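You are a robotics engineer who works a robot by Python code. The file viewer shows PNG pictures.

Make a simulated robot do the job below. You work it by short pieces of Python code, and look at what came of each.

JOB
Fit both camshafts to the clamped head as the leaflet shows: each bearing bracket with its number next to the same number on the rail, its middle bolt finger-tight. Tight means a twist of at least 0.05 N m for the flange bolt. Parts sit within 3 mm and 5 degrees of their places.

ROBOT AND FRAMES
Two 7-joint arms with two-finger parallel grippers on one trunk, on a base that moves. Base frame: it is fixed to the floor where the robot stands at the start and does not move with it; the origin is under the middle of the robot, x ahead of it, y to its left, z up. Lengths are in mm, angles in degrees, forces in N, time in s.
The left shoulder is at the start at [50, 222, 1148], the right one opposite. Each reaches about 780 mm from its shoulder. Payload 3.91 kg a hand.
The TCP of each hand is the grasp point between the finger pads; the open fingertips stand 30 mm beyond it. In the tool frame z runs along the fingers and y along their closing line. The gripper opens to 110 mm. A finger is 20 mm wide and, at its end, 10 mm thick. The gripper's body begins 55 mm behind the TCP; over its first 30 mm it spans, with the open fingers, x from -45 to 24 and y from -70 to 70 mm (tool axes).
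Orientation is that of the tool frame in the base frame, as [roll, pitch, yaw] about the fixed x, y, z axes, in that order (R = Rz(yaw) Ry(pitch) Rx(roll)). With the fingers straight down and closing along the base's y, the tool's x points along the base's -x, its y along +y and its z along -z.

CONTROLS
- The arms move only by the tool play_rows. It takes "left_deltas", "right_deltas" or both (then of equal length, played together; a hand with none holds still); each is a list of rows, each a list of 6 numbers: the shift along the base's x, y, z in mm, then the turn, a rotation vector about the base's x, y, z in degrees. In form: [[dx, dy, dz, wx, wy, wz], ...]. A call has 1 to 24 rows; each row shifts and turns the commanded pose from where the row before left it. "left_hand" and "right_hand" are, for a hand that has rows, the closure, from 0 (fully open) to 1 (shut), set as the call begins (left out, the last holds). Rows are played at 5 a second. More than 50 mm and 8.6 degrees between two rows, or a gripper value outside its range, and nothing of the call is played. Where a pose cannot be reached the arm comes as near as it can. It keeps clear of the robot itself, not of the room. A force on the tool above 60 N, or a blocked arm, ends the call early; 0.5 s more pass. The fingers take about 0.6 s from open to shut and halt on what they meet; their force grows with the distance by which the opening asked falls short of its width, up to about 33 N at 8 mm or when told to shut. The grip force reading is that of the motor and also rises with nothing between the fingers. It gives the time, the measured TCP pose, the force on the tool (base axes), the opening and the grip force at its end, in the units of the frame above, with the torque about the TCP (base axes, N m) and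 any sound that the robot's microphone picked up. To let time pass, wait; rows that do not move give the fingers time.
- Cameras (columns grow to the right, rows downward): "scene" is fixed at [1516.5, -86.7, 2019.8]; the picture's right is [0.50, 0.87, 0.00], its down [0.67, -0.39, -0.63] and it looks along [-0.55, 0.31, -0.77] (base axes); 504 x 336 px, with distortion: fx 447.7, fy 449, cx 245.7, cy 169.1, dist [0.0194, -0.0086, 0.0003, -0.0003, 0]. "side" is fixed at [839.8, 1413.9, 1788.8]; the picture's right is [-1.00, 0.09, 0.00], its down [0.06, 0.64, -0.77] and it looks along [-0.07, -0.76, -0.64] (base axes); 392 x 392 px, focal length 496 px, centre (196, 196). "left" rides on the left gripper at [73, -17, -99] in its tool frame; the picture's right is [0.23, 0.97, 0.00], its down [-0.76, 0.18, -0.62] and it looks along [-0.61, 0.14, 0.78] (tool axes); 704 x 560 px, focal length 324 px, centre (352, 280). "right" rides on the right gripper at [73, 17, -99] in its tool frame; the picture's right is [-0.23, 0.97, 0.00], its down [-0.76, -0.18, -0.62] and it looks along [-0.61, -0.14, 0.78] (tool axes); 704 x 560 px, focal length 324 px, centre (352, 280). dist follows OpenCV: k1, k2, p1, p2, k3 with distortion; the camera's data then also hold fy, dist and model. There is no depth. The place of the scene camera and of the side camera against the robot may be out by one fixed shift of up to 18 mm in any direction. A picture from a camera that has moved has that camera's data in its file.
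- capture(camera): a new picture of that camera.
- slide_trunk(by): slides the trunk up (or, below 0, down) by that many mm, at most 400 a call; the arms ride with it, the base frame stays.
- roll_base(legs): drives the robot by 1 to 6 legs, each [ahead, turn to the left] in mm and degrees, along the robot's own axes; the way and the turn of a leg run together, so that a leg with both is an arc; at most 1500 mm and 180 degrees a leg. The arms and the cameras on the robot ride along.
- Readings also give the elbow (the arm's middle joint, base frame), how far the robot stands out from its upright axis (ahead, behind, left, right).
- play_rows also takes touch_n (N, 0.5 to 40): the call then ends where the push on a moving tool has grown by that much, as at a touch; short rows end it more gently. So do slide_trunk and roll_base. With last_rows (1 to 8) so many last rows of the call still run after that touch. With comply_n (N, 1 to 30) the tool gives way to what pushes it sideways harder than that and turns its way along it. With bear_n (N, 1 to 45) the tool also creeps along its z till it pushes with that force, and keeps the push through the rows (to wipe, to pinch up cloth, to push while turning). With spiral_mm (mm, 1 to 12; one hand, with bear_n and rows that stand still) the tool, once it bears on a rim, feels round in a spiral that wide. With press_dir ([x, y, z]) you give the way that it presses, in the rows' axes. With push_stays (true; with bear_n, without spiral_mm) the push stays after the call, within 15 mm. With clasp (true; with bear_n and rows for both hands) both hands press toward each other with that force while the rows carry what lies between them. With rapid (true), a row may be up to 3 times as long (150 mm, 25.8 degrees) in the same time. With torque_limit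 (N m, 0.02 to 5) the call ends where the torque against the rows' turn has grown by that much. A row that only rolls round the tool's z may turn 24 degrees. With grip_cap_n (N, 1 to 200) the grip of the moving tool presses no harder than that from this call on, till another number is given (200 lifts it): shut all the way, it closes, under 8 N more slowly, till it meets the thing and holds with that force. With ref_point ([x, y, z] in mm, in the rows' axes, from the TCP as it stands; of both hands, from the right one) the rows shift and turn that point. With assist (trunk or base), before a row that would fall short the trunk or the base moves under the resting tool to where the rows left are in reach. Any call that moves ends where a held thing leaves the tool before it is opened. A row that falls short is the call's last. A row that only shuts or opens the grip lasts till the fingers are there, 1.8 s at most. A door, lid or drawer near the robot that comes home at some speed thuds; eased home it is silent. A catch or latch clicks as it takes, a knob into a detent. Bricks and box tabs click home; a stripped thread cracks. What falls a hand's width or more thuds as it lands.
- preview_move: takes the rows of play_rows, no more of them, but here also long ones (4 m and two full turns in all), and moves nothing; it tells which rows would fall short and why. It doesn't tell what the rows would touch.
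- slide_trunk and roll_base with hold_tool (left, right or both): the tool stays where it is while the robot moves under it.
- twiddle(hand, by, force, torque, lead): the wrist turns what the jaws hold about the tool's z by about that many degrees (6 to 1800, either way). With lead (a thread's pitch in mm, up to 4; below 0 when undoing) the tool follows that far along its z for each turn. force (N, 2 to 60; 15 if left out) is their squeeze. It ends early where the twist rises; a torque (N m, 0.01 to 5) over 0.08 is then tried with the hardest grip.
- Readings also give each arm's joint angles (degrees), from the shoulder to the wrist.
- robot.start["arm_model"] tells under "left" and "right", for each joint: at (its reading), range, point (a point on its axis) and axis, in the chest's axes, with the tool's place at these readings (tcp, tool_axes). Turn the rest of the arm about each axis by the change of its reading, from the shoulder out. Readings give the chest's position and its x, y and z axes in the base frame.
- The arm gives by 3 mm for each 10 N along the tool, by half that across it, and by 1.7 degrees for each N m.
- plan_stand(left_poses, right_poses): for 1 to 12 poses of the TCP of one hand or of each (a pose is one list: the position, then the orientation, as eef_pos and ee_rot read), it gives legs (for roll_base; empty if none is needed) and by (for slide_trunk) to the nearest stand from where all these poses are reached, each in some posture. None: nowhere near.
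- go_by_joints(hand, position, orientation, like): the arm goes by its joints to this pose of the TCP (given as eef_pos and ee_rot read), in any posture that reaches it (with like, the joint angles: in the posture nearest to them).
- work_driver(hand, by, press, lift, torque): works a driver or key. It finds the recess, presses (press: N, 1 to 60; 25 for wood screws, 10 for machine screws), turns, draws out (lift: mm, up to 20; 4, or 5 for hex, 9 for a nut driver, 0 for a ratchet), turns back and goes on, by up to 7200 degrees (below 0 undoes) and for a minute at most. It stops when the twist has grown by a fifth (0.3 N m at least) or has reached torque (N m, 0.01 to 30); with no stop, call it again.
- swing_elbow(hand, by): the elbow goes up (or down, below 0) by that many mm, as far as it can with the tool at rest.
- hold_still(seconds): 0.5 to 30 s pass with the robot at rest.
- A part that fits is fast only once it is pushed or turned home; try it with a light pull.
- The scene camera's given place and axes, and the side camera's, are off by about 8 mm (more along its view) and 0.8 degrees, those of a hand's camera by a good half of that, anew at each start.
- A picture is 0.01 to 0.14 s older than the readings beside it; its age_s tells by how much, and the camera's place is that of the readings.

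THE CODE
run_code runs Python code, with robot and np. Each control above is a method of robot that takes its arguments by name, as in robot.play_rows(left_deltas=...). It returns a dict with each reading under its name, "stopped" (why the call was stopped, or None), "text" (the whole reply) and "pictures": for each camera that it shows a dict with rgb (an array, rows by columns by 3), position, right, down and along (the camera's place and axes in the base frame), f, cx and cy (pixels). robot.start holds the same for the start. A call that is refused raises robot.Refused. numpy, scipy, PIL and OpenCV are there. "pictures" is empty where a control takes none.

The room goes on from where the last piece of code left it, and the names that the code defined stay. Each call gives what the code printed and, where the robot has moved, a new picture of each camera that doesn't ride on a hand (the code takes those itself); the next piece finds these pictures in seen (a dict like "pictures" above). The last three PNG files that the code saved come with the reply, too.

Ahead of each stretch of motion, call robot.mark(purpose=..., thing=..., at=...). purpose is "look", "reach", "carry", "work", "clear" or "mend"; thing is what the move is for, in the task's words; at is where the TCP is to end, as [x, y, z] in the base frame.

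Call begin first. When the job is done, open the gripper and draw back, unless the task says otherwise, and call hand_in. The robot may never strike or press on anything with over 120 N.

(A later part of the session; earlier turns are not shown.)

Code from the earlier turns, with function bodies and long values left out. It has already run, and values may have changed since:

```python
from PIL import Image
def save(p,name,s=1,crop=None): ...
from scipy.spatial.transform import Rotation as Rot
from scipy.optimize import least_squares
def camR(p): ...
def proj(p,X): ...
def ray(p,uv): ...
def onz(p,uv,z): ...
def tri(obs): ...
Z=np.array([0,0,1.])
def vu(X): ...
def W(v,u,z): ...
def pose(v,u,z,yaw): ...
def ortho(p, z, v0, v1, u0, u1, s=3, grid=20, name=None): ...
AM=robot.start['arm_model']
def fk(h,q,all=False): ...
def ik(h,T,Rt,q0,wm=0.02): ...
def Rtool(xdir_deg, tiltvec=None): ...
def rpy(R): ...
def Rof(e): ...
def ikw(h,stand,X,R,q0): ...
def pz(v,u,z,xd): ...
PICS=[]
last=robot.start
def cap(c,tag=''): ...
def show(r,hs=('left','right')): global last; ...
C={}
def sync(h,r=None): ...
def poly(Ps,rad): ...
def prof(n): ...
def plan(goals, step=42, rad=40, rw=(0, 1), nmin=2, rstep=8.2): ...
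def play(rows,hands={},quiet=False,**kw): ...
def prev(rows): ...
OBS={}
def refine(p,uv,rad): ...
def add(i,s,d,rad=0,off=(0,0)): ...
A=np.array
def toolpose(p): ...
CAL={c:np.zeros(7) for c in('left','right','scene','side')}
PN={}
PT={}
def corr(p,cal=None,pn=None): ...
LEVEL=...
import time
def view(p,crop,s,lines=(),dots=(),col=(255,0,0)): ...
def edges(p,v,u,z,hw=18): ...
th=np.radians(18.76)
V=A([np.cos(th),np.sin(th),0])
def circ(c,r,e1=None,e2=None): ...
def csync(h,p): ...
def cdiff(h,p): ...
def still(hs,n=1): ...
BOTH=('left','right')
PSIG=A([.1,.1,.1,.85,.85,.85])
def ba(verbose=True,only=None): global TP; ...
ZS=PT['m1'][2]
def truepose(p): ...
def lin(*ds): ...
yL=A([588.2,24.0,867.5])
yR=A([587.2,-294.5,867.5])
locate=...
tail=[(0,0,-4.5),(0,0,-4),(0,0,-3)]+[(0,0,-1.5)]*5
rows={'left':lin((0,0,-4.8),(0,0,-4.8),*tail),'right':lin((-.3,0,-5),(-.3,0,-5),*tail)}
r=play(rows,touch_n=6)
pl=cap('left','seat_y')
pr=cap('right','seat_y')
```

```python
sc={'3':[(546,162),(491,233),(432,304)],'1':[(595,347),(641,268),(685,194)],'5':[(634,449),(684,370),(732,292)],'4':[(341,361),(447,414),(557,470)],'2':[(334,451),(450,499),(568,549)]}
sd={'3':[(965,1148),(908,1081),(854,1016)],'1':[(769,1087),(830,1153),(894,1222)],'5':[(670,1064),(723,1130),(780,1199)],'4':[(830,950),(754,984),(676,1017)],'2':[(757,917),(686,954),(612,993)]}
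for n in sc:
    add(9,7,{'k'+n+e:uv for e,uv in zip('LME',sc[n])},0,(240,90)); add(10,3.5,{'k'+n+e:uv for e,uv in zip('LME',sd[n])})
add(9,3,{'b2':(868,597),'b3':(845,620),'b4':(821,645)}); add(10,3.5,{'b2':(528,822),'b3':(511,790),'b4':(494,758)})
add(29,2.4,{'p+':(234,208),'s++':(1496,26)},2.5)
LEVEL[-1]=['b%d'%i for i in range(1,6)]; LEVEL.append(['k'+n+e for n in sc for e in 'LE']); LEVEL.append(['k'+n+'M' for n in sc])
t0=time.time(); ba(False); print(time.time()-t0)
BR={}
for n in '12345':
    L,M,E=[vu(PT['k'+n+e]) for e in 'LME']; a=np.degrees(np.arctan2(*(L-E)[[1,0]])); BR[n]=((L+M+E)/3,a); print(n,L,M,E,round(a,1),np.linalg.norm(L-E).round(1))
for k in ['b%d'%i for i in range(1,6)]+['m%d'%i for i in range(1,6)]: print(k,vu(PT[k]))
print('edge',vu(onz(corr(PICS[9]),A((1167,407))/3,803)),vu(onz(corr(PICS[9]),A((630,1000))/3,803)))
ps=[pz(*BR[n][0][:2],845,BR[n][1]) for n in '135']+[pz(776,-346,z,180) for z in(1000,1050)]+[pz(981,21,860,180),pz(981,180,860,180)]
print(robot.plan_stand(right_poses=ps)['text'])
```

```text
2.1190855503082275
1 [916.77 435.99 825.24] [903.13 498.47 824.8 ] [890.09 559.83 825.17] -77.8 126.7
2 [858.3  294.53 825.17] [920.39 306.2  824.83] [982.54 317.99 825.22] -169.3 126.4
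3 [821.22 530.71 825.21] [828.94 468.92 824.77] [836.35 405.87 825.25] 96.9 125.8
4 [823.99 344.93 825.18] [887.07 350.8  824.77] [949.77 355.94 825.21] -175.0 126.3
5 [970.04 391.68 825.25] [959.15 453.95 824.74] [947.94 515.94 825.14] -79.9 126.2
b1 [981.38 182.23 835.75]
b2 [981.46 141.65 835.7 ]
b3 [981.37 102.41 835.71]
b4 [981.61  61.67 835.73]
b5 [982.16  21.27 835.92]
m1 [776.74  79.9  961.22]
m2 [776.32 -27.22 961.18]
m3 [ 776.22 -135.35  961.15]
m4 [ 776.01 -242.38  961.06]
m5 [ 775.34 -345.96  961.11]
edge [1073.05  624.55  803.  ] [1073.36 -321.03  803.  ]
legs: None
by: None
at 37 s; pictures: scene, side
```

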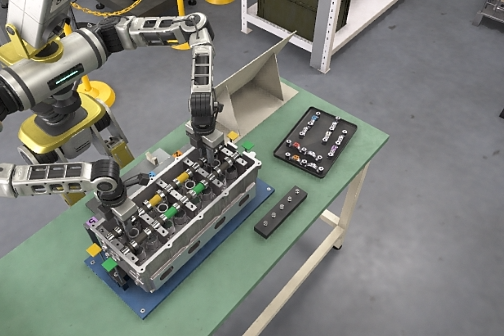

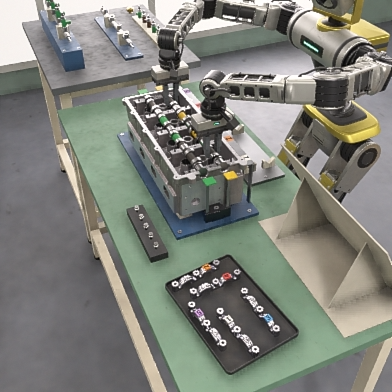

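```python
def onv(p,uv,v):
    o,d=ray(p,uv); return o+d*(v-o@V)/(d@V)
print('stretcher',vu(onv(corr(PICS[9]),A((1000,700))/3,1025)),vu(onv(corr(PICS[9]),A((752,1000))/3,1025)),'foot',vu(onz(corr(PICS[9]),A((1012,742))/3,10)))
for uv in((398,15),(558,60),(410,300),(440,272),(455,297)): print('wheel',vu(onz(corr(PICS[5]),A(uv)/2,120))-[228,-131,0])
print('hub',vu(tri([(corr(PICS[5]),A((455,297))/2),(corr(PICS[7]),A((432,318))/2),(corr(PICS[11]),A((138,345))/2+(130,0))])[0])-[228,-131,0])
print('thigh pad',vu(tri([(corr(PICS[5]),A((465,123))/2),(corr(PICS[7]),A((421,126))/2),(corr(PICS[11]),A((62,135))/2+(130,0))])[0])-[228,-131,0])
def test(stand,verbose=False):
    res=[]
    def one(name,v,u,z,xd):
        g=A([95,40,-95,100,-85,88,0.]); 
        q,e,m=ikw('right',stand,W(v,u,z),Rtool(stand[2]+90),g)
        q7=q[6]-(xd-stand[2]-90)*(1)
        rg=A(AM['right']['range'])[:6]; m=np.minimum(q[:6]-rg[:,0],rg[:,1]-q[:6]).min()
        if verbose: print(name,q[:6].round(0),'q7',round((q7+180)%360-180),round(e,1),round(m))
        res.append((name,round(m) if e<1 else -round(e),round(q[3])))
    for n in '12345': one('k'+n,*BR[n][0][:2],840,BR[n][1])
    for i in (1,3,5): one('m%d'%i,776,vu(PT['m%d'%i])[1],1060,180)
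    one('m5lo',776,-346,1000,180)
    for i in (1,3,5): one('b%d'%i,981,vu(PT['b%d'%i])[1],858,180)
    one('b3up',981,100,1000,180)
    return res
for st in((1300,-110,200,1150),(1320,-100,210,1150),(1300,-100,210,1170),(1275,-150,180,1150)):
    print(st,test(st))
test((1300,-110,200,1150),True);
```

```text
stretcher [1025.    487.32  239.19] [1025.    -89.61  206.02] foot [1034.51  571.12   10.  ]
wheel [-129.09  181.72  120.  ]
wheel [ 80.29 183.99 120.  ]
wheel [-128.17 -192.2   120.  ]
wheel [ -79.05 -134.95  120.  ]
wheel [ -55.27 -169.54  120.  ]
hub [ -56.16 -164.07  126.52]
thigh pad [ 88.39 151.99 580.14]
(1300, -110, 200, 1150) [('k1', 43, 66), ('k2', 32, 112), ('k3', 51, 57), ('k4', 40, 98), ('k5', 31, 88), ('m1', 19, 98), ('m3', 26, 82), ('m5', -5, 8), ('m5lo', 0, 8), ('b1', 5, 139), ('b3', 1, 143), ('b5', 2, 142), ('b3up', -12, 144)]
(1320, -100, 210, 1150) [('k1', 29, 64), ('k2', 26, 112), ('k3', 43, 55), ('k4', 30, 98), ('k5', 20, 86), ('m1', 12, 101), ('m3', 25, 88), ('m5', 19, 29), ('m5lo', 24, 36), ('b1', 4, 140), ('b3', -4, 144), ('b5', -2, 144), ('b3up', -19, 144)]
(1300, -100, 210, 1170) [('k1', 26, 66), ('k2', 27, 113), ('k3', 38, 59), ('k4', 31, 100), ('k5', 20, 87), ('m1', 13, 108), ('m3', 26, 94), ('m5', 23, 43), ('m5lo', 27, 46), ('b1', 3, 141), ('b3', -8, 144), ('b5', -7, 144), ('b3up', -34, 144)]
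(1275, -150, 180, 1150) [('k1', 44, 50), ('k2', 43, 101), ('k3', 31, 33), ('k4', 43, 86), ('k5', 49, 78), ('m1', 25, 85), ('m3', 28, 69), ('m5', -37, 37), ('m5lo', -33, 38), ('b1', 15, 129), ('b3', 10, 134), ('b5', 11, 133), ('b3up', 6, 138)]
k1 [ 58. 104. -98.  66. -64.  58.] q7 -128 0.0 43
k2 [ 61. 111. -95. 112. -93.  57.] q7 11 0.0 32
k3 [ 48.  93. -80.  57. -69.  64.] q7 63 0.0 51
k4 [ 66. 107. -97.  98. -87.  59.] q7 5 0.0 40
k5 [  58.  116. -102.   88.  -72.   51.] q7 -116 0.0 31
m1 [ 121.   66. -111.   98.  -77.   96.] q7 51 0.0 19
m3 [ 113.   31. -106.   82.  -70.   89.] q7 69 0.0 26
m5 [101. -23. -89.   8. -85.  98.] q7 51 5.2 0
m5lo [ 95. -23. -92.   8. -86.  93.] q7 51 0.5 0
b1 [  59.  109.  -93.  139. -109.   62.] q7 54 0.0 5
b3 [  36.   93.  -67.  143. -114.   71.] q7 76 0.0 1
b5 [  67.   71.  -94.  142. -115.   81.] q7 93 0.0 2
b3up [ 133.   95. -120.  144.  -79.  101.] q7 71 12.5 0
at 37 s; pictures: none, as the robot has not moved
```

```python
robot.mark(purpose='clear',thing='yellow camshaft',at=list(W(558,-296,1150)))
r=play(still(BOTH),{'left':32,'right':32})
rows=plan({'left':([(745,23,1080),(535,160,1150)],None),'right':([(744.3,-295.5,1075),(558,-296,1150)],None)},step=40,rad=45)
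if 'every row' in prev(rows)['text']: r=play(rows)
pl=cap('left','trav'); pr=cap('right','trav')
save(np.hstack([pl['rgb'],pr['rgb']]),'b.png',1.3)
for uv in((503,335),(503,168),(503,0),(300,335)): print('scene floor',vu(onz(corr(PICS[9]),uv,0)))
for uv in((0,391),(0,200),(0,70)): print('side floor',vu(onz(corr(PICS[10]),uv,0)))
```

```text
t 38.2 stopped None base [261.3, -49.2, 19.0] chest [258.7, -51.8, 1149.0]
  left [746.18  21.26 986.7 ] xd 89.7 tilt [0.2 0.2] F [ 0.13 -0.25 -0.6 ] T [ 0.03 -0.02  0.03] open 32.2 gf 0.0 
     q [104.8, 28.8, -108.1, 79.8, 104.6, -81.8, -42.7] elbow [ 538.94  219.85 1213.8 ]
  right [ 746.33 -296.69  987.8 ] xd 90.0 tilt [ 0.  -0.1] F [ 0.19 -0.06  0.6 ] T [0.01 0.05 0.  ] open 31.9 gf 0.1 
     q [99.8, 32.8, -99.8, 81.2, -81.3, 86.9, -42.1] elbow [ 539.57 -494.08 1188.6 ]
   >> left_mean force: [-0.36, -0.31, -1.4]
   >> right_mean force: [-0.5, -0.29, -1.75]
   >> left joints allow a turn about the tool's z of: [130.0, -230.0]
   >> right joints allow a turn about the tool's z of: [220.0, -130.0]
  cmd left [745.2  23.  983.4] meas-cmd [ 0.98 -1.74  3.3 ]
  cmd right [ 744.3 -295.5  983. ] meas-cmd [ 2.03 -1.19  4.8 ]
11 rows: every row is in reach
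t 40.9 stopped None base [261.3, -49.2, 19.0] chest [258.6, -51.7, 1149.0]
  left [ 533.73  160.69 1148.9 ] xd 89.7 tilt [0.2 0.1] F [ 0.41  0.28 -0.3 ] T [0.   0.03 0.02] open 32.2 gf 0.0 
     q [134.2, 70.3, -98.8, 119.9, 120.1, -110.4, -36.7] elbow [ 361.76  365.47 1229.2 ]
  right [ 559.69 -297.71 1149.6 ] xd 90.0 tilt [ 0.1 -0.1] F [-0.79 -0.47  0.2 ] T [-0.    0.02 -0.01] open 31.9 gf 0.0 
     q [121.8, 47.6, -86.9, 116.1, -58.4, 103.6, -16.7] elbow [ 464.29 -558.07 1261.8 ]
   >> left joints allow a turn about the tool's z of: [130.0, -210.0]
   >> right joints allow a turn about the tool's z of: [220.0, -160.0]
  cmd left [ 535.  160. 1150.] meas-cmd [-1.27  0.69 -1.1 ]
  cmd right [ 558. -296. 1150.] meas-cmd [ 1.69 -1.71 -0.4 ]
scene floor [1822.71  689.29    0.  ]
scene floor [1463.92 1630.57    0.  ]
scene floor [ 784.04 3395.9     0.  ]
scene floor [1149.48  102.95    0.  ]
side floor [1553.12 -116.87    0.  ]
side floor [ 1411.52 -1277.63     0.  ]
side floor [ 1208.8  -2939.51     0.  ]
at 41 s; pictures: scene, side, b.png
```

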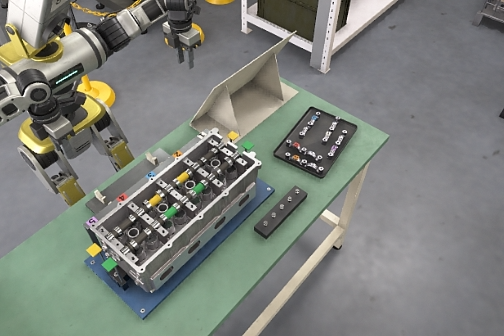

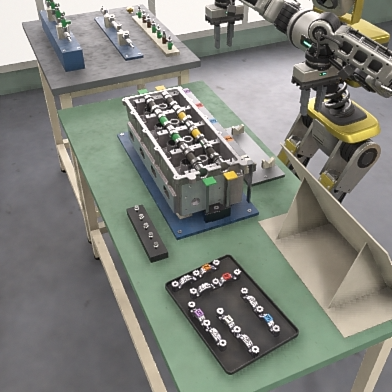

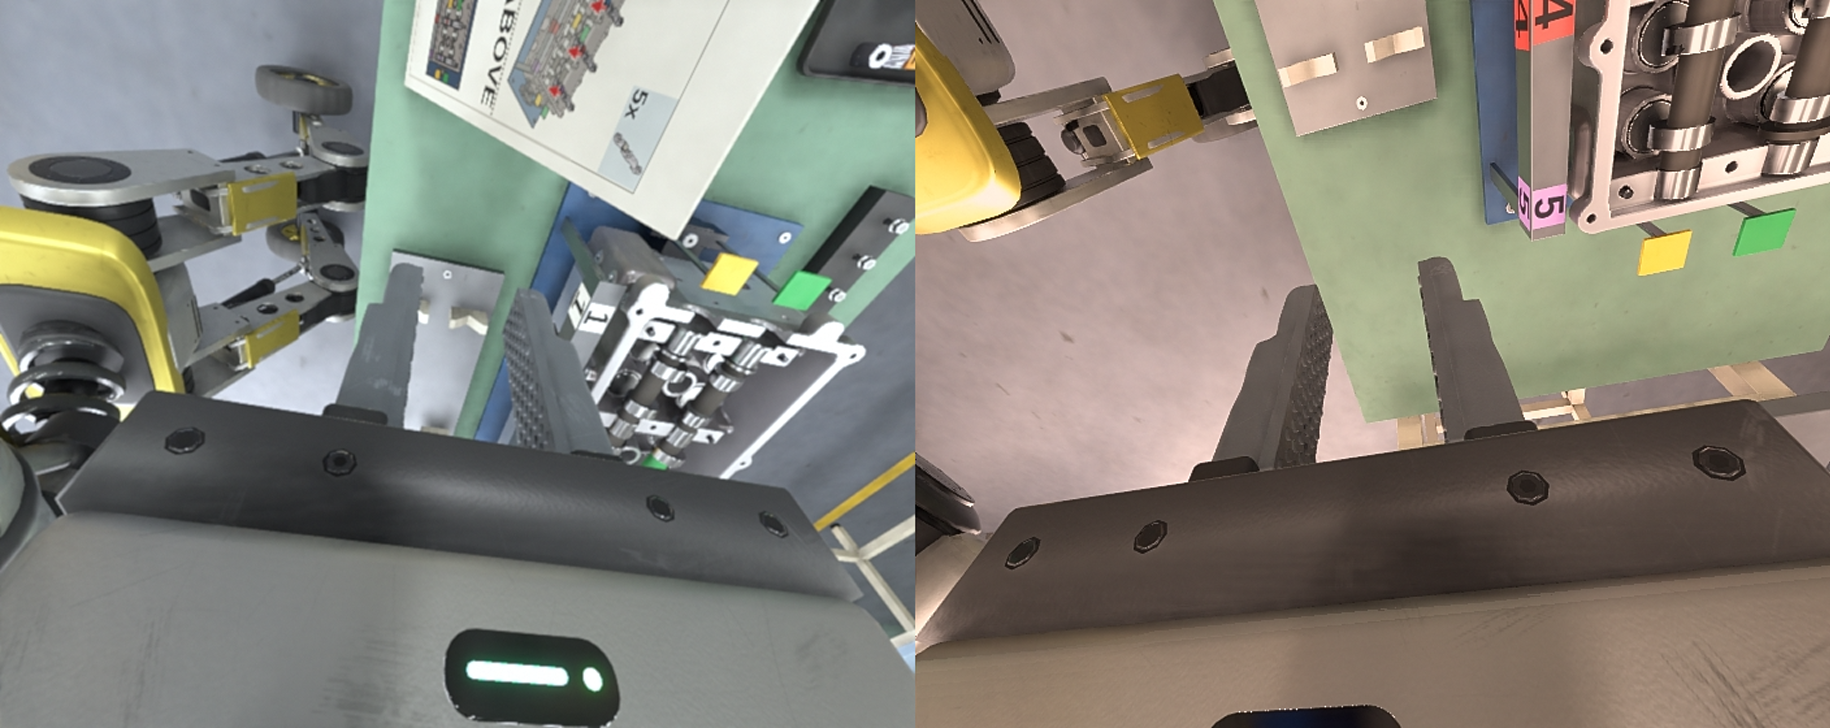

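```python
def base():
    c=vu(last['chest position']); b=last['robot x, y, heading']; ax=A(last['chest axes'][0])
    return c[:2].round(1), vu([b[0],b[1],0])[:2].round(1), round(b[2]-18.76,2)
robot.mark(purpose='reach',thing='bearing bracket 1',at=list(W(903,498,848)))
r=robot.roll_base(legs=[[-220,92],[880,0],[690,-92],[560,0]]); show(r); print(base(),r['stands out'])
pl=cap('left','drive'); pr=cap('right','drive')
save(np.hstack([pl['rgb'],pr['rgb']]),'b.png',1.3)
```

```text
t 56.2 stopped None base [653.9, 1299.2, 18.1] chest [651.4, 1299.5, 1148.4]
  left [1346.16 1307.01 1149.9 ] xd 88.6 tilt [0.  0.1] F [-0.09  0.35  0.7 ] T [-0.01 -0.03  0.  ] open 32.2 gf 0.0 
     q [133.9, 70.1, -98.5, 119.8, 120.3, -110.6, -36.6] elbow [1181.85 1514.79 1228.8 ]
  right [1364.52  848.33 1151.  ] xd 89.0 tilt [-0.01 -0.3 ] F [-0.32 -0.31  0.4 ] T [-0.02 -0.   -0.01] open 31.9 gf 0.0 
     q [121.7, 47.5, -86.8, 116.1, -58.4, 103.7, -16.7] elbow [1263.54  590.83 1262.  ]
   >> cut short: leg 1, 3
(array([1034.7, 1021. ]), array([1037. , 1019.9]), -0.66) [386.0, 293.0, 560.0, 488.0]
at 56 s; pictures: scene, side, b.png
```

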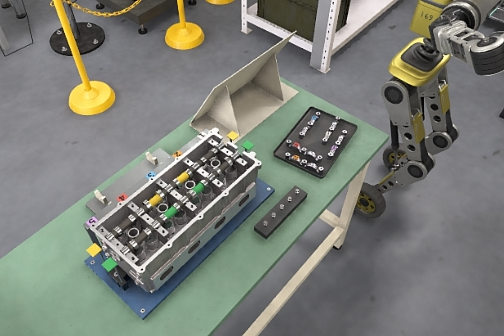

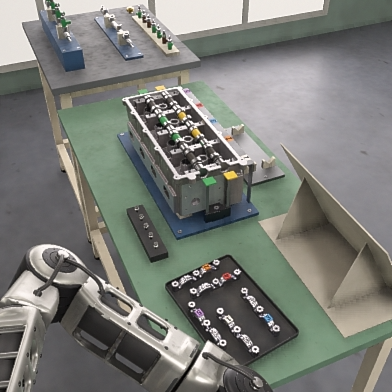

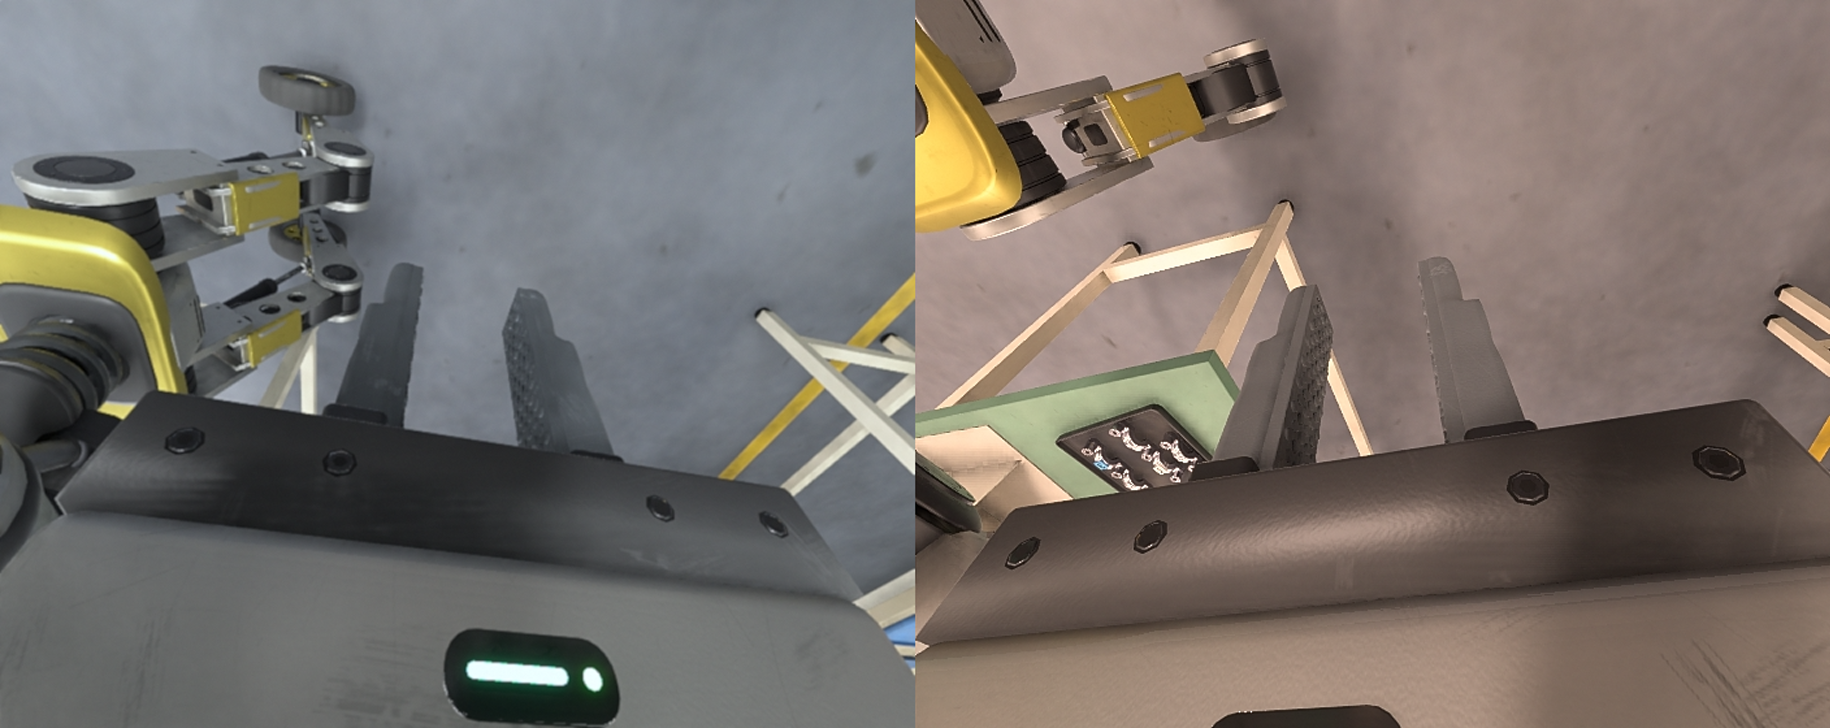

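```python
print(r['text'])
for p,uv in((pl,(762,313)),(pl,(888,340)),(pr,(1782-915.2,290)),(pr,(1770-915.2,321)),(pr,(1285-915.2,204))): print(vu(onz(corr(p),A(uv)/1.3,5)))
def sim(s,legs):
    v,u,h=s
    for a,t in legs:
        h1=h+t
        if abs(t)<1e-6: v+=a*np.cos(np.radians(h));u+=a*np.sin(np.radians(h))
        else:
            R=a/np.radians(t); v+=R*(np.sin(np.radians(h1))-np.sin(np.radians(h))); u-=R*(np.cos(np.radians(h1))-np.cos(np.radians(h)))
        h=h1; print(round(v),round(u),round(h,1))
sim((1035,1021,-.7),[[590,-89.3],[590,0],[0,-20]])
```

```text
t: 56.2
left_eef_pos: [854.3, 1670.5, 1149.9]
left_ee_rot: [-180.0, -0.1, 107.4]
left_contact_force: [-0.2, 0.3, 0.7]
left_ft_torque: [0.0, -0.03, 0.0]
left_opening: 32.2
left_gripper_force: 0.0
left_joint angles: [133.9, 70.1, -98.5, 119.8, 120.3, -110.6, -36.6]
left_elbow: [631.9, 1814.4, 1228.8]
right_eef_pos: [1019.2, 1242.1, 1151.0]
right_ee_rot: [180.0, 0.3, 107.8]
right_contact_force: [-0.2, -0.4, 0.4]
right_ft_torque: [-0.02, -0.01, -0.01]
right_opening: 31.9
right_gripper_force: 0.0
right_joint angles: [121.7, 47.5, -86.8, 116.1, -58.4, 103.7, -16.7]
right_elbow: [1006.4, 965.8, 1262.0]
trunk travel left (down, up): [-390.0, 92.0]
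robot x, y, heading: [653.9, 1299.2, 18.1]
stands out: [386.0, 293.0, 560.0, 488.0]
chest position: [651.4, 1299.5, 1148.4]
chest axes: [[0.9507, 0.3101, 0.0003], [-0.3101, 0.9507, 0.0], [-0.0003, -0.0001, 1.0]]
cut short: leg 1, 3
[2499.94  846.71    5.  ]
[3013.17  838.45    5.  ]
[2514.36  -81.61    5.  ]
[2515.65 -207.77    5.  ]
[1026.63  589.45    5.  ]
1409 642 -90.0
1409 52 -90.0
1409 52 -110.0
at 56 s; pictures: none, as the robot has not moved
```

```python
r=robot.roll_base(legs=[[655,-89.3],[400,0]]); show(r,[]); b=base(); print(b)
if not r['stopped']:
    def endp(s,legs):
        v,u,h=s
        for a,t in legs:
            h1=h+t
            if abs(t)<1e-6: v+=a*np.cos(np.radians(h));u+=a*np.sin(np.radians(h))
            else:
                R=a/np.radians(t); v+=R*(np.sin(np.radians(h1))-np.sin(np.radians(h))); u-=R*(np.cos(np.radians(h1))-np.cos(np.radians(h)))
            h=h1
        return A([v,u])
    s0=(*b[0],b[2]); t=-150-b[2]
    x=least_squares(lambda x:endp(s0,[[x[0],0],[x[1],t]])-[1304,-117],[100,300.]).x; print(x,t)
    if 0<x[0]<400 and 100<x[1]<450:
        r=robot.roll_base(legs=[[float(x[0]),0],[float(x[1]),float(t)]]); show(r); print(base())
pl=cap('left','stand2'); pr=cap('right','stand2')
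save(np.hstack([pl['rgb'],pr['rgb']]),'b.png',1.3)
```

```text
t 62.7 stopped None base [1306.5, 655.7, -71.2] chest [1305.1, 659.3, 1149.0]
   >> cut short: leg 1
(array([1447.8,  204.5]), array([1448. ,  200.7]), -89.96)
[ 72.14 301.48] -60.040000000000006
t 70.4 stopped stopped in leg 2: the robot was blocked (the scanner: something stands in the base's way); the commanded pose is now the measured one base [1298.8, 342.5, -122.7] chest [1299.7, 342.1, 1149.0]
  left [1282.  -514.  1149.3] xd -51.9 tilt [0. 0.] F [ 0.22  0.35 -0.2 ] T [0.03 0.01 0.  ] open 32.2 gf 0.0 
     q [133.8, 70.1, -98.3, 119.8, 120.3, -110.7, -36.5] elbow [1544.38 -569.22 1228.5 ]
  right [ 977.56 -169.7  1150.4 ] xd -51.6 tilt [-0.12  0.16] F [0.25 0.13 0.  ] T [0.02 0.   0.01] open 31.9 gf 0.1 
     q [121.6, 47.6, -86.7, 116.2, -58.4, 103.7, -16.6] elbow [ 889.44   95.74 1265.1 ]
   >> stops so far: 1
   >> stopped in leg 2: the robot was blocked (the scanner: something stands in the base's way); the commanded pose is now the measured one
(array([1340.7,  -94.1]), array([1339.9,  -93.4]), -141.46)
at 70 s; pictures: scene, side, b.png
```

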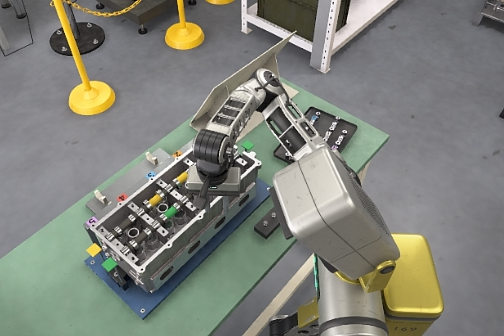

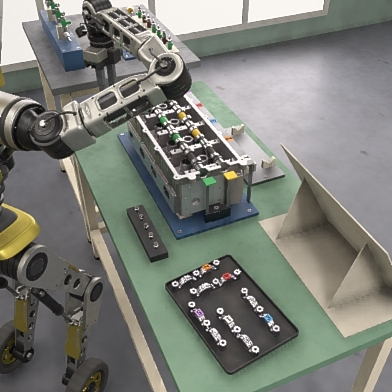

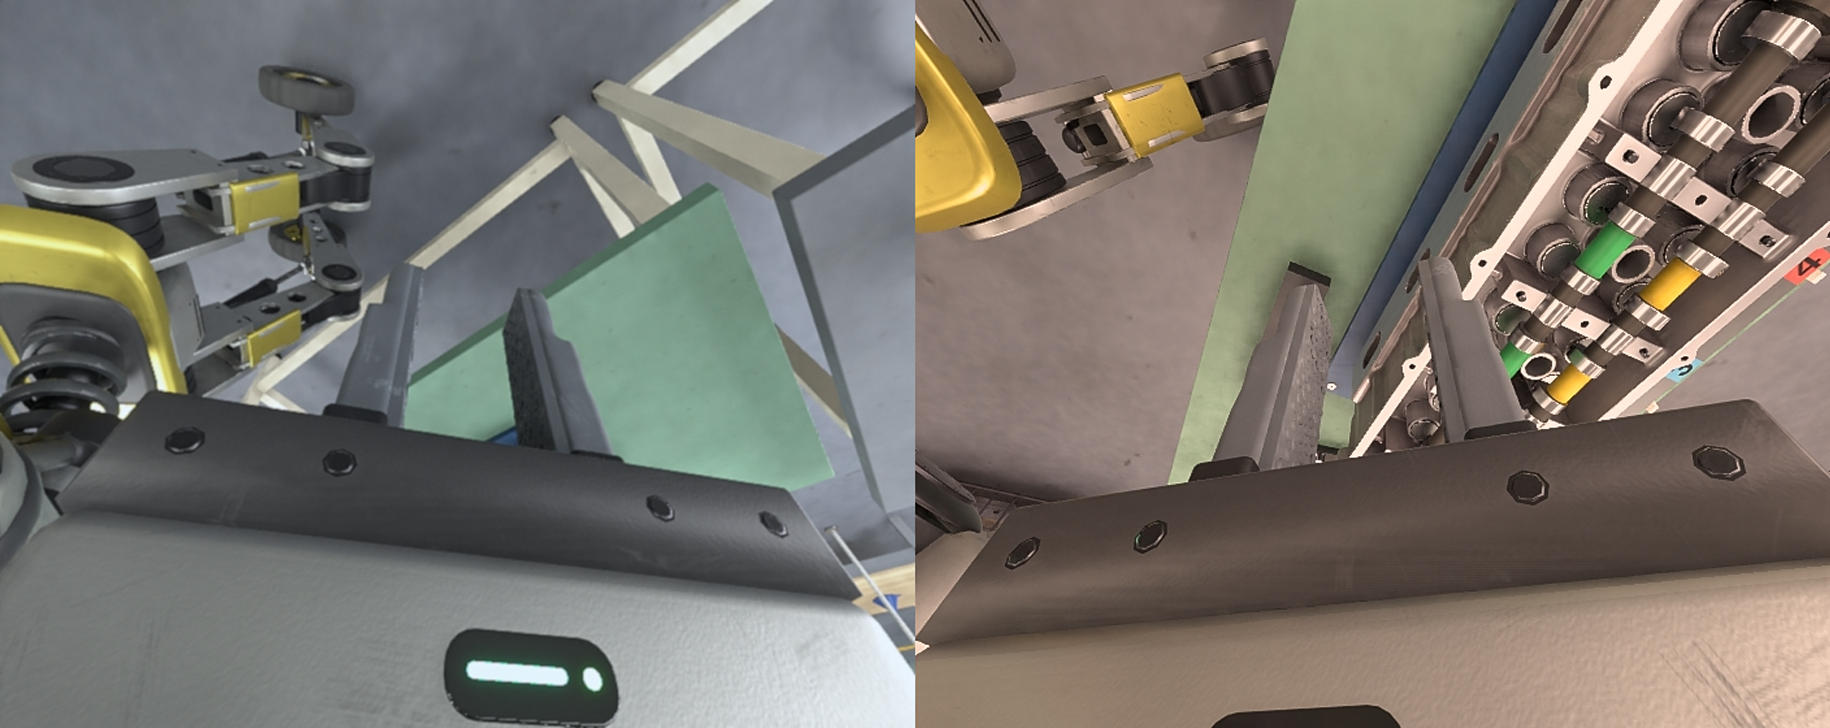

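```python
sync('left');sync('right')
ST=(1340.7,-94.1,218.5,1149)
test(ST,True)
qr=locate(pr,['m4','m3','rF4','rF3','rF2'])
T,R=truepose(pr); C['right'][0]=(C['right'][0]+2*T)/3
rows=plan({'right':([(860,0,1125),(860,300,1080),(903,498,1000),(903,498,930)],Rtool(-77.8))},step=48,rad=120)
prev(rows)
prev(plan({'right':([(776,-346,1060),(776,-346,1000)],Rtool(180))},step=48,rad=20));
```

```text
k1 [ 100.  127. -114.   57.  -87.   73.] q7 -132 0.0 20
k2 [  57.  128. -106.  109.  -81.   44.] q7 2 0.0 19
k3 [ 100.  113. -122.   49.  -77.   70.] q7 56 0.0 25
k4 [  61.  124. -107.   95.  -73.   49.] q7 -4 0.0 23
k5 [  75.  134. -117.   82.  -71.   55.] q7 -123 0.0 13
m1 [ 53.  92. -35. 102. -85. 108.] q7 49 0.0 7
m3 [ 118.   56. -110.   91.  -75.   93.] q7 71 0.0 22
m5 [ 106.   13. -106.   41.  -71.   94.] q7 66 0.0 21
m5lo [  99.   15. -102.   46.  -77.   89.] q7 68 0.0 26
b1 [  36.  129.  -93.  138. -105.   35.] q7 55 0.0 6
b3 [  81.  119. -114.  144. -113.   68.] q7 67 2.9 0
b5 [  89.   97. -120.  144. -114.   73.] q7 89 6.5 0
b3up [114. 122. -93. 144. -79. 111.] q7 63 17.4 0
  locate 36 [ 976.84 -167.89 1149.14] {'m4': [0.1, 0.0], 'm3': [-0.0, -0.1], 'rF4': [-0.0, 0.4], 'rF3': [-0.1, -0.2], 'rF2': [-0.0, -0.1]}
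18 rows: right hand would fall short: row 6, 7, 8, 9, 10, 11, 12, 13, 14, 15, 16, 17 (row 6: joint 1, 6 at its end (1 is at the shoulder); short by 28.0 mm and 1.0 degrees; another posture of the arm reaches the last pose; with assist the robot looks for a place from which the rows are in reach)
18 rows: every row is in reach
at 70 s; pictures: scene, side
```

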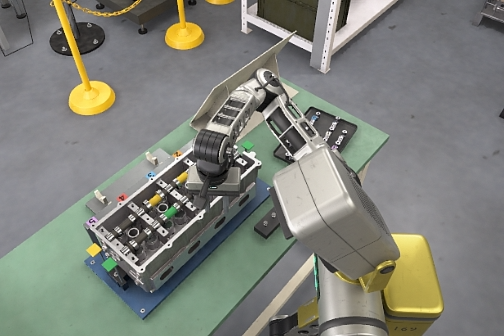

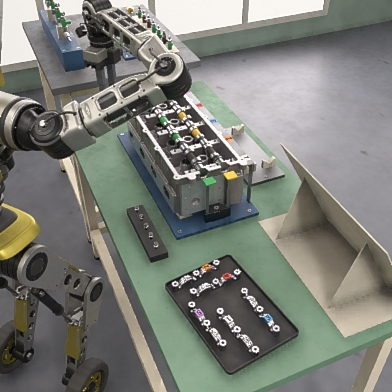

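```python
def jac(h,q):
    T,R=fk(h,q); J=np.zeros((6,7))
    for i in range(7):
        d=np.zeros(7);d[i]=.01; T2,R2=fk(h,q+d); J[:3,i]=(T2-T)/.01; J[3:,i]=np.degrees(Rot.from_matrix(R2@R.T).as_rotvec())/.01
    return J
def simrows(h,q,rows,hd):
    Rc=Rot.from_euler('z',th+np.radians(hd)).as_matrix(); q=A(q,float); out=[]
    for row in rows:
        for k in range(5): q=q+np.linalg.pinv(jac(h,q))@np.r_[Rc.T@row[:3],Rc.T@row[3:]]/5
        out.append(q)
    return A(out)
print(simrows('right',[107.8,52.3,-100.8,138.8,-80.1,84,-4.7],lin(*[(1.5,-.5,-30.3)]*4),0)[-1],'seen',[91.5,49.9,-114,134.8,-106,73.6,-2.7])
for wps in ([(900,-100,1045),(870,100,1035),(880,330,980),(903,498,960),(903,498,930)],[(760,-100,1060),(720,100,1045),(790,330,1000),(903,498,960),(903,498,930)]):
    rows=plan({'right':(wps,Rtool(-77.8))},step=48,rad=120); r_=prev(rows)
    print(simrows('right',last['right_joint angles'],rows['right'],218.5)[::3].round(0))
print(r_.keys())
```

```text
[  91.55   49.61 -114.01  134.9  -105.64   73.16   -2.49] seen [91.5, 49.9, -114, 134.8, -106, 73.6, -2.7]
18 rows: every row is in reach
[[ 120.   50.  -88.  118.  -60.  103.  -18.]
 [ 113.   73.  -93.  126.  -73.  101.  -30.]
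 [ 113.  101.  -93.  128.  -81.  108.  -51.]
 [ 113.  123.  -90.  121.  -91.  113.  -77.]
 [ 110.  135.  -88.  103. -101.  109. -103.]
 [ 107.  134.  -87.   74. -106.  102. -126.]]
21 rows: every row is in reach
[[ 120.   50.  -88.  116.  -60.  104.  -19.]
 [ 113.   61.  -93.  106.  -74.  104.  -39.]
 [ 110.   72.  -97.   94.  -83.  102.  -59.]
 [ 112.   89.  -96.   91.  -90.  106.  -75.]
 [ 112.  107.  -94.   90.  -97.  108.  -91.]
 [ 110.  121.  -89.   83. -104.  107. -109.]
 [ 108.  130.  -87.   69. -108.  102. -128.]]
dict_keys(['stopped', 'text', 'every row is in reach', 'pictures'])
at 70 s; pictures: scene, side
```

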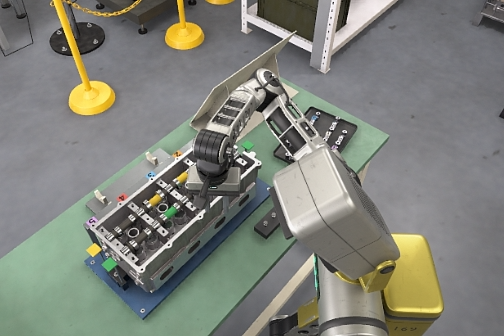

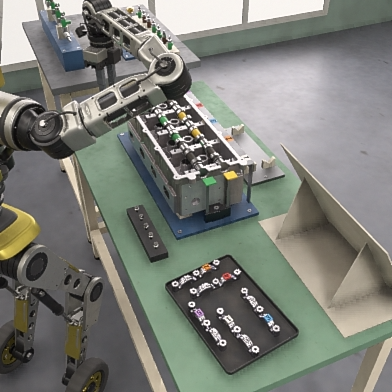

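```python
def go(wps,R=None,o=None,turn=None,step=45,rad=80,rw=(0,1),check=True,nmin=2,**kw):
    g=(wps,R) if turn is None else (wps,R,turn)
    rows=plan({'right':g},step=step,rad=rad,rw=rw,nmin=nmin)
    if check:
        if 'every row is in reach' not in prev(rows)['text']:
            print(simrows('right',last['right_joint angles'],rows['right'],218.5).round(0)); raise RuntimeError('not in reach')
    return play(rows,{} if o is None else {'right':o},**kw)
r=go([(860,-90,1045),(830,100,1035),(850,330,975),(903,498,950),(903,498,915)],Rtool(-77.8),o=34,step=48,rad=120)
pr=cap('right','pre_k1'); cdiff('right',pr); save(pr['rgb'][:420],'right.png',2.4)
```

```text
19 rows: every row is in reach
t 74.6 stopped None base [1298.8, 342.5, -122.7] chest [1299.7, 342.2, 1148.8]
  right [903.45 496.1  915.9 ] xd -77.7 tilt [-0.05 -0.22] F [-0.47  0.16  0.2 ] T [-0.01 -0.02  0.02] open 34.9 gf 0.0 
     q [97.6, 130.2, -96.8, 63.1, -93.9, 87.0, -130.3] elbow [1146.88  344.67 1124.5 ]
   >> right joints allow a turn about the tool's z of: [300.0, -40.0]
   >> stops so far: 1
  cmd right [903. 498. 915.] meas-cmd [ 0.45 -1.9   0.9 ]
  campose right [903.81 497.13 915.3 ] cam-cmd [ 0.81 -0.87  0.3 ] [-0.15 -0.12  0.15]
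at 75 s; pictures: scene, side, right.png
```

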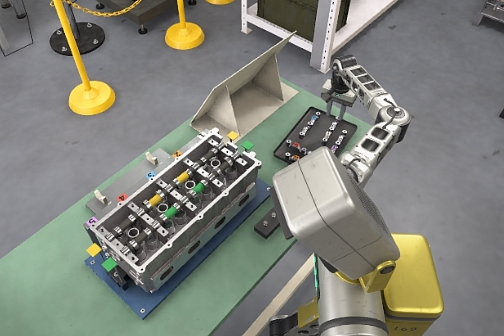

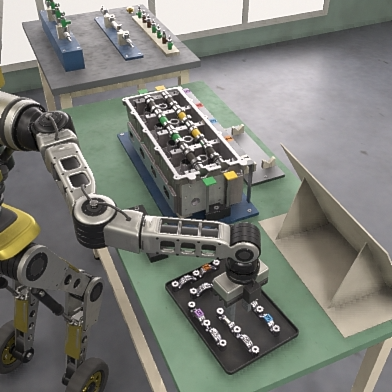

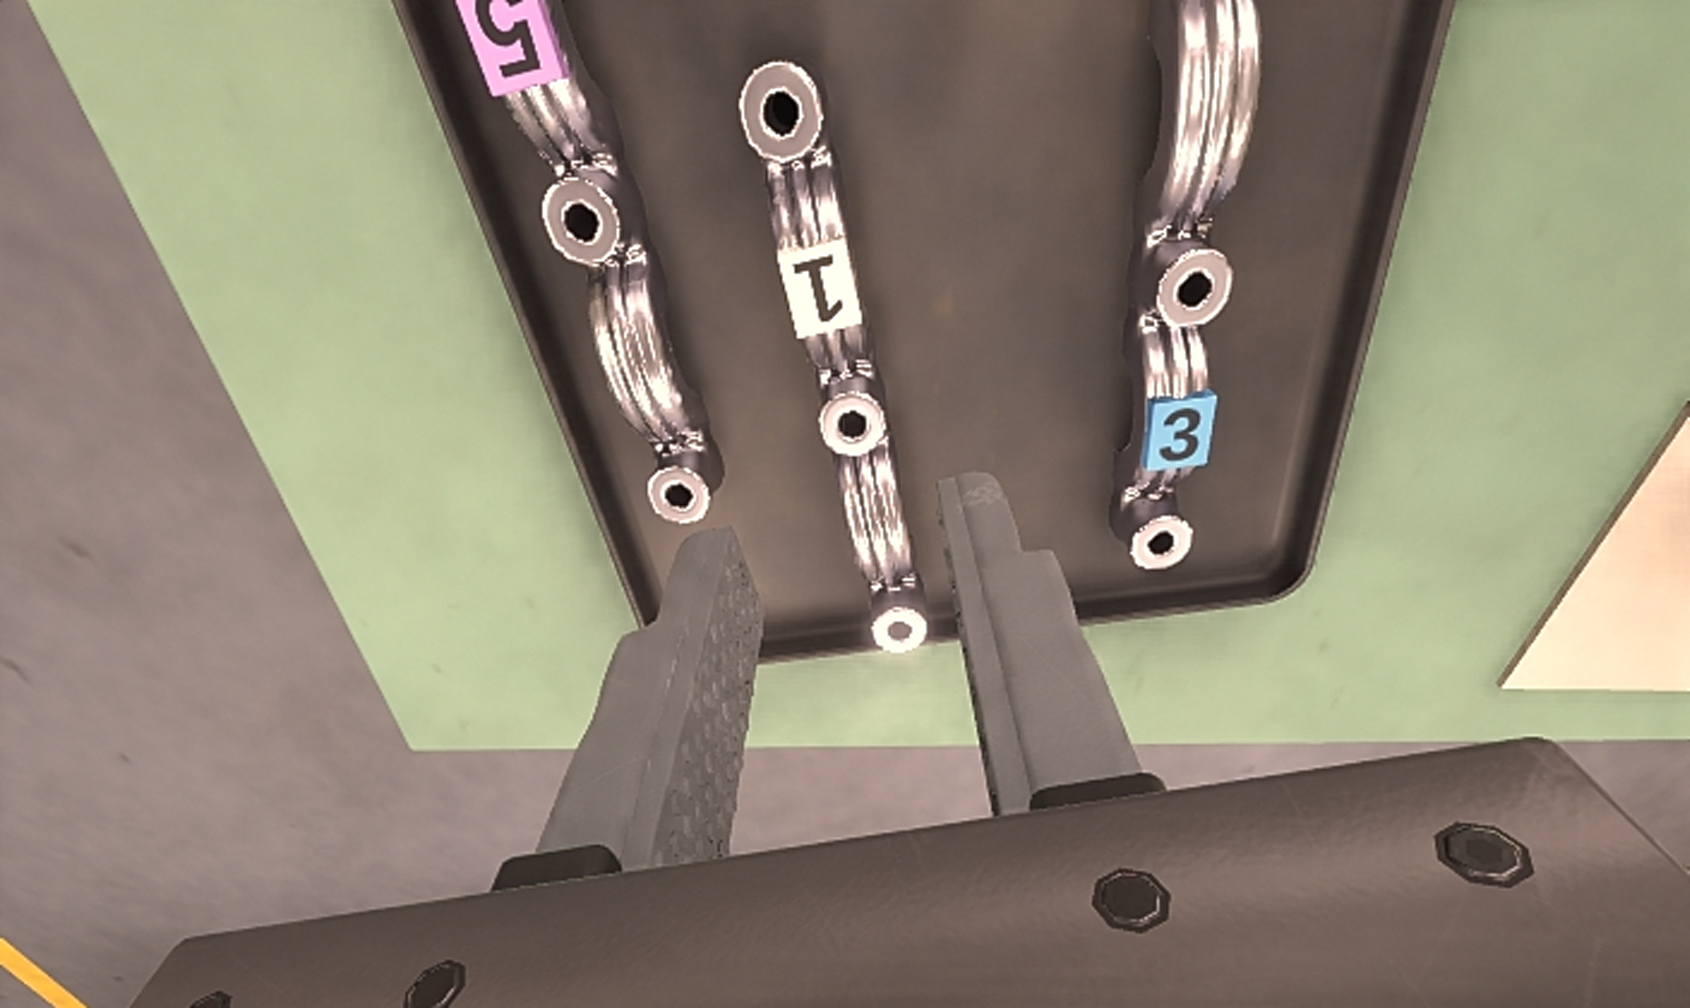

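```python
add(pr['id'],2.4,{'k1L':(782,111),'k1M':(853,424),'k1E':(899,630),'k5M':(580,220),'k5E':(678,495),'k3M':(1195,287),'k3L':(1161,542)})
ba(False)
def brinfo():
    for n in '12345':
        L,M,E=[vu(PT['k'+n+e]) for e in 'LME']; a=np.degrees(np.arctan2(*(L-E)[[1,0]])); BR[n]=((L+M+E)/3,a); print(n,L,M,E,round(a,1),np.linalg.norm(L-E).round(1))
brinfo(); print(vu(truepose(pr)[0]),CAL['right'])
for k in ['m%d'%i for i in range(1,6)]+['rN1','rF5']: print(k,vu(PT[k]))
qr=corr(pr); ls=[]
for k in('k3L','k3M','k5M','k5E','k1M'):
    ls+=[(circ(PT[k],8),(255,0,0)),(circ(PT[k]-20*Z,8),(0,255,0))]
q2=dict(qr); q2['rgb']=np.clip((qr['rgb']/255.)**.6*255,0,255).astype(np.uint8)
Image.fromarray(view(q2,(200,50,540,280),5,ls)).save('a.png')
```

```text
1 [915.87 434.98 825.08] [902.89 496.89 824.6 ] [890.17 558.17 824.99] -78.2 125.8
2 [858.13 293.59 825.05] [920.15 305.21 824.67] [982.25 316.97 825.09] -169.3 126.3
3 [821.18 529.89 825.15] [828.31 467.63 824.6 ] [836.22 404.78 825.13] 96.9 126.0
4 [823.86 343.93 825.05] [886.87 349.76 824.6 ] [949.52 354.88 825.08] -175.0 126.1
5 [969.77 390.56 825.13] [959.17 452.63 824.6 ] [948.08 514.61 825.05] -80.1 125.9
[904.09 497.71 915.09] [ 0.2   0.5  -0.06  0.83  0.11  6.04 -0.08]
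m1 [776.7   79.45 960.94]
m2 [776.23 -27.61 960.91]
m3 [ 776.07 -135.63  960.9 ]
m4 [ 775.94 -242.65  960.77]
m5 [ 775.17 -346.05  960.83]
rN1 [689.6   99.57 972.91]
rF5 [ 884.82 -354.43  972.82]
at 75 s; pictures: a.png
```

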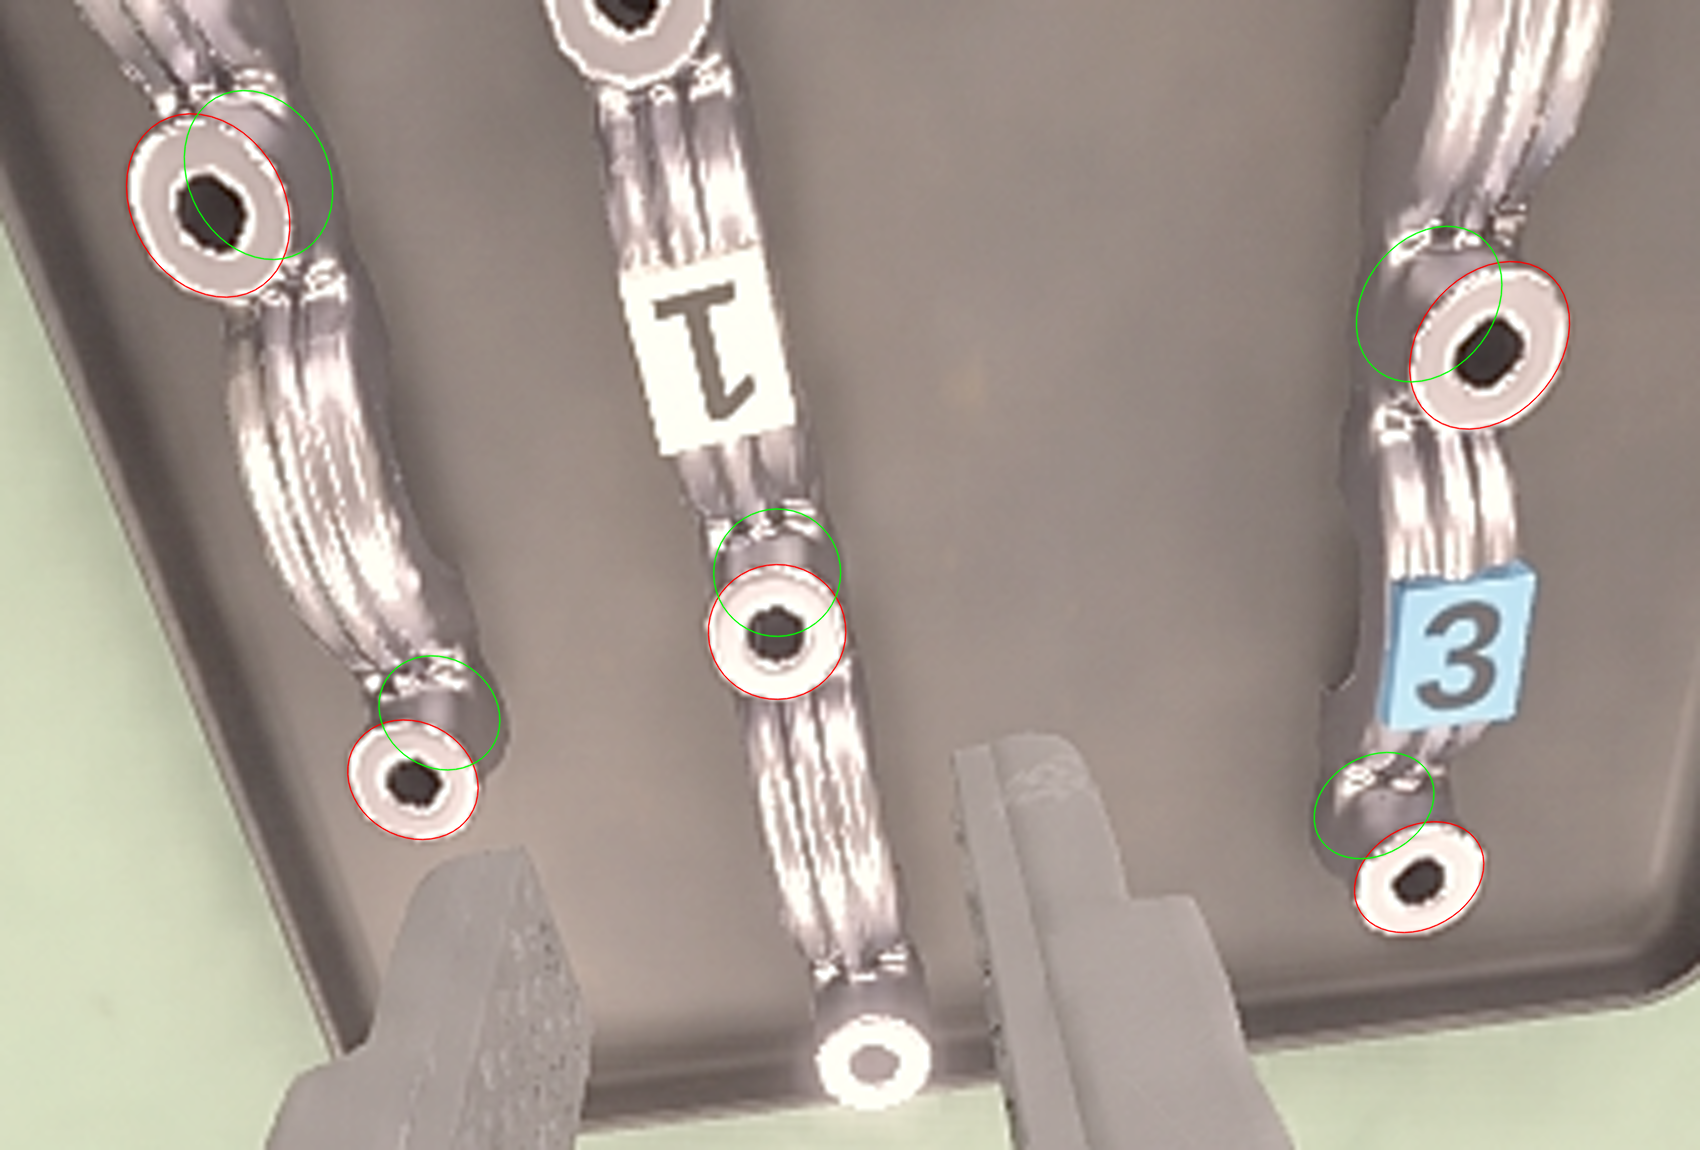

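```python
R1=('right',)
r=go([(902.3,497.0,847)],Rtool(-78.3),step=22,check=False)
pr=cap('right','at_k1'); cdiff('right',pr)
qr=locate(pr,['k1L','k1M','k5M','k3M'],3.3)
a=pr['rgb'][:420,130:600]
d=vu(truepose(pr)[0])-BR['1'][0]; print(d)
if np.abs(d[:2]).max()<1.6 and abs(d[2]-22)<1.6:
    r=play(still(R1),{'right':0})
    pr=cap('right','grip_k1')
save(np.hstack([a,pr['rgb'][:420,130:600]]),'a.png',2)
```

```text
t 76.0 stopped None base [1298.8, 342.5, -122.7] chest [1299.7, 342.1, 1148.9]
  right [902.15 495.7  847.5 ] xd -78.1 tilt [-0.02  0.1 ] F [ 0.44  0.06 -0.2 ] T [ 0.03 -0.   -0.02] open 34.9 gf 0.0 
     q [106.3, 129.2, -109.2, 58.7, -95.6, 79.2, -131.3] elbow [1138.5   340.23 1092.  ]
   >> right joints allow a turn about the tool's z of: [310.0, -40.0]
   >> stops so far: 1
  cmd right [902.3 497.  847. ] meas-cmd [-0.15 -1.3   0.5 ]
  campose right [901.62 497.04 847.22] cam-cmd [-0.68  0.04  0.22] [0.02 0.01 0.13]
  locate 38 [902.28 497.15 847.44] {'k1L': [0.2, 0.4], 'k1M': [0.4, 0.3], 'k5M': [-0.5, -0.2], 'k3M': [-0.2, -0.5]}
[-0.69  0.47 22.55]
t 76.6 stopped None base [1298.8, 342.5, -122.7] chest [1299.7, 342.1, 1148.9]
  right [902.4  495.82 847.7 ] xd -78.1 tilt [-0.02  0.1 ] F [0.79 0.15 0.8 ] T [-0.01  0.   -0.02] open 15.4 gf 32.9 
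     q [106.3, 129.2, -109.2, 58.7, -95.5, 79.2, -131.3] elbow [1138.5   340.23 1092.  ]
   >> left_mean force: [-0.06, 0.4, 0.12]
   >> right_mean force: [-0.37, 0.35, 0.41]
   >> right joints allow a turn about the tool's z of: [310.0, -40.0]
   >> stops so far: 1
  cmd right [902.3 497.  847. ] meas-cmd [ 0.1  -1.18  0.7 ]
at 77 s; pictures: scene, side, a.png
```

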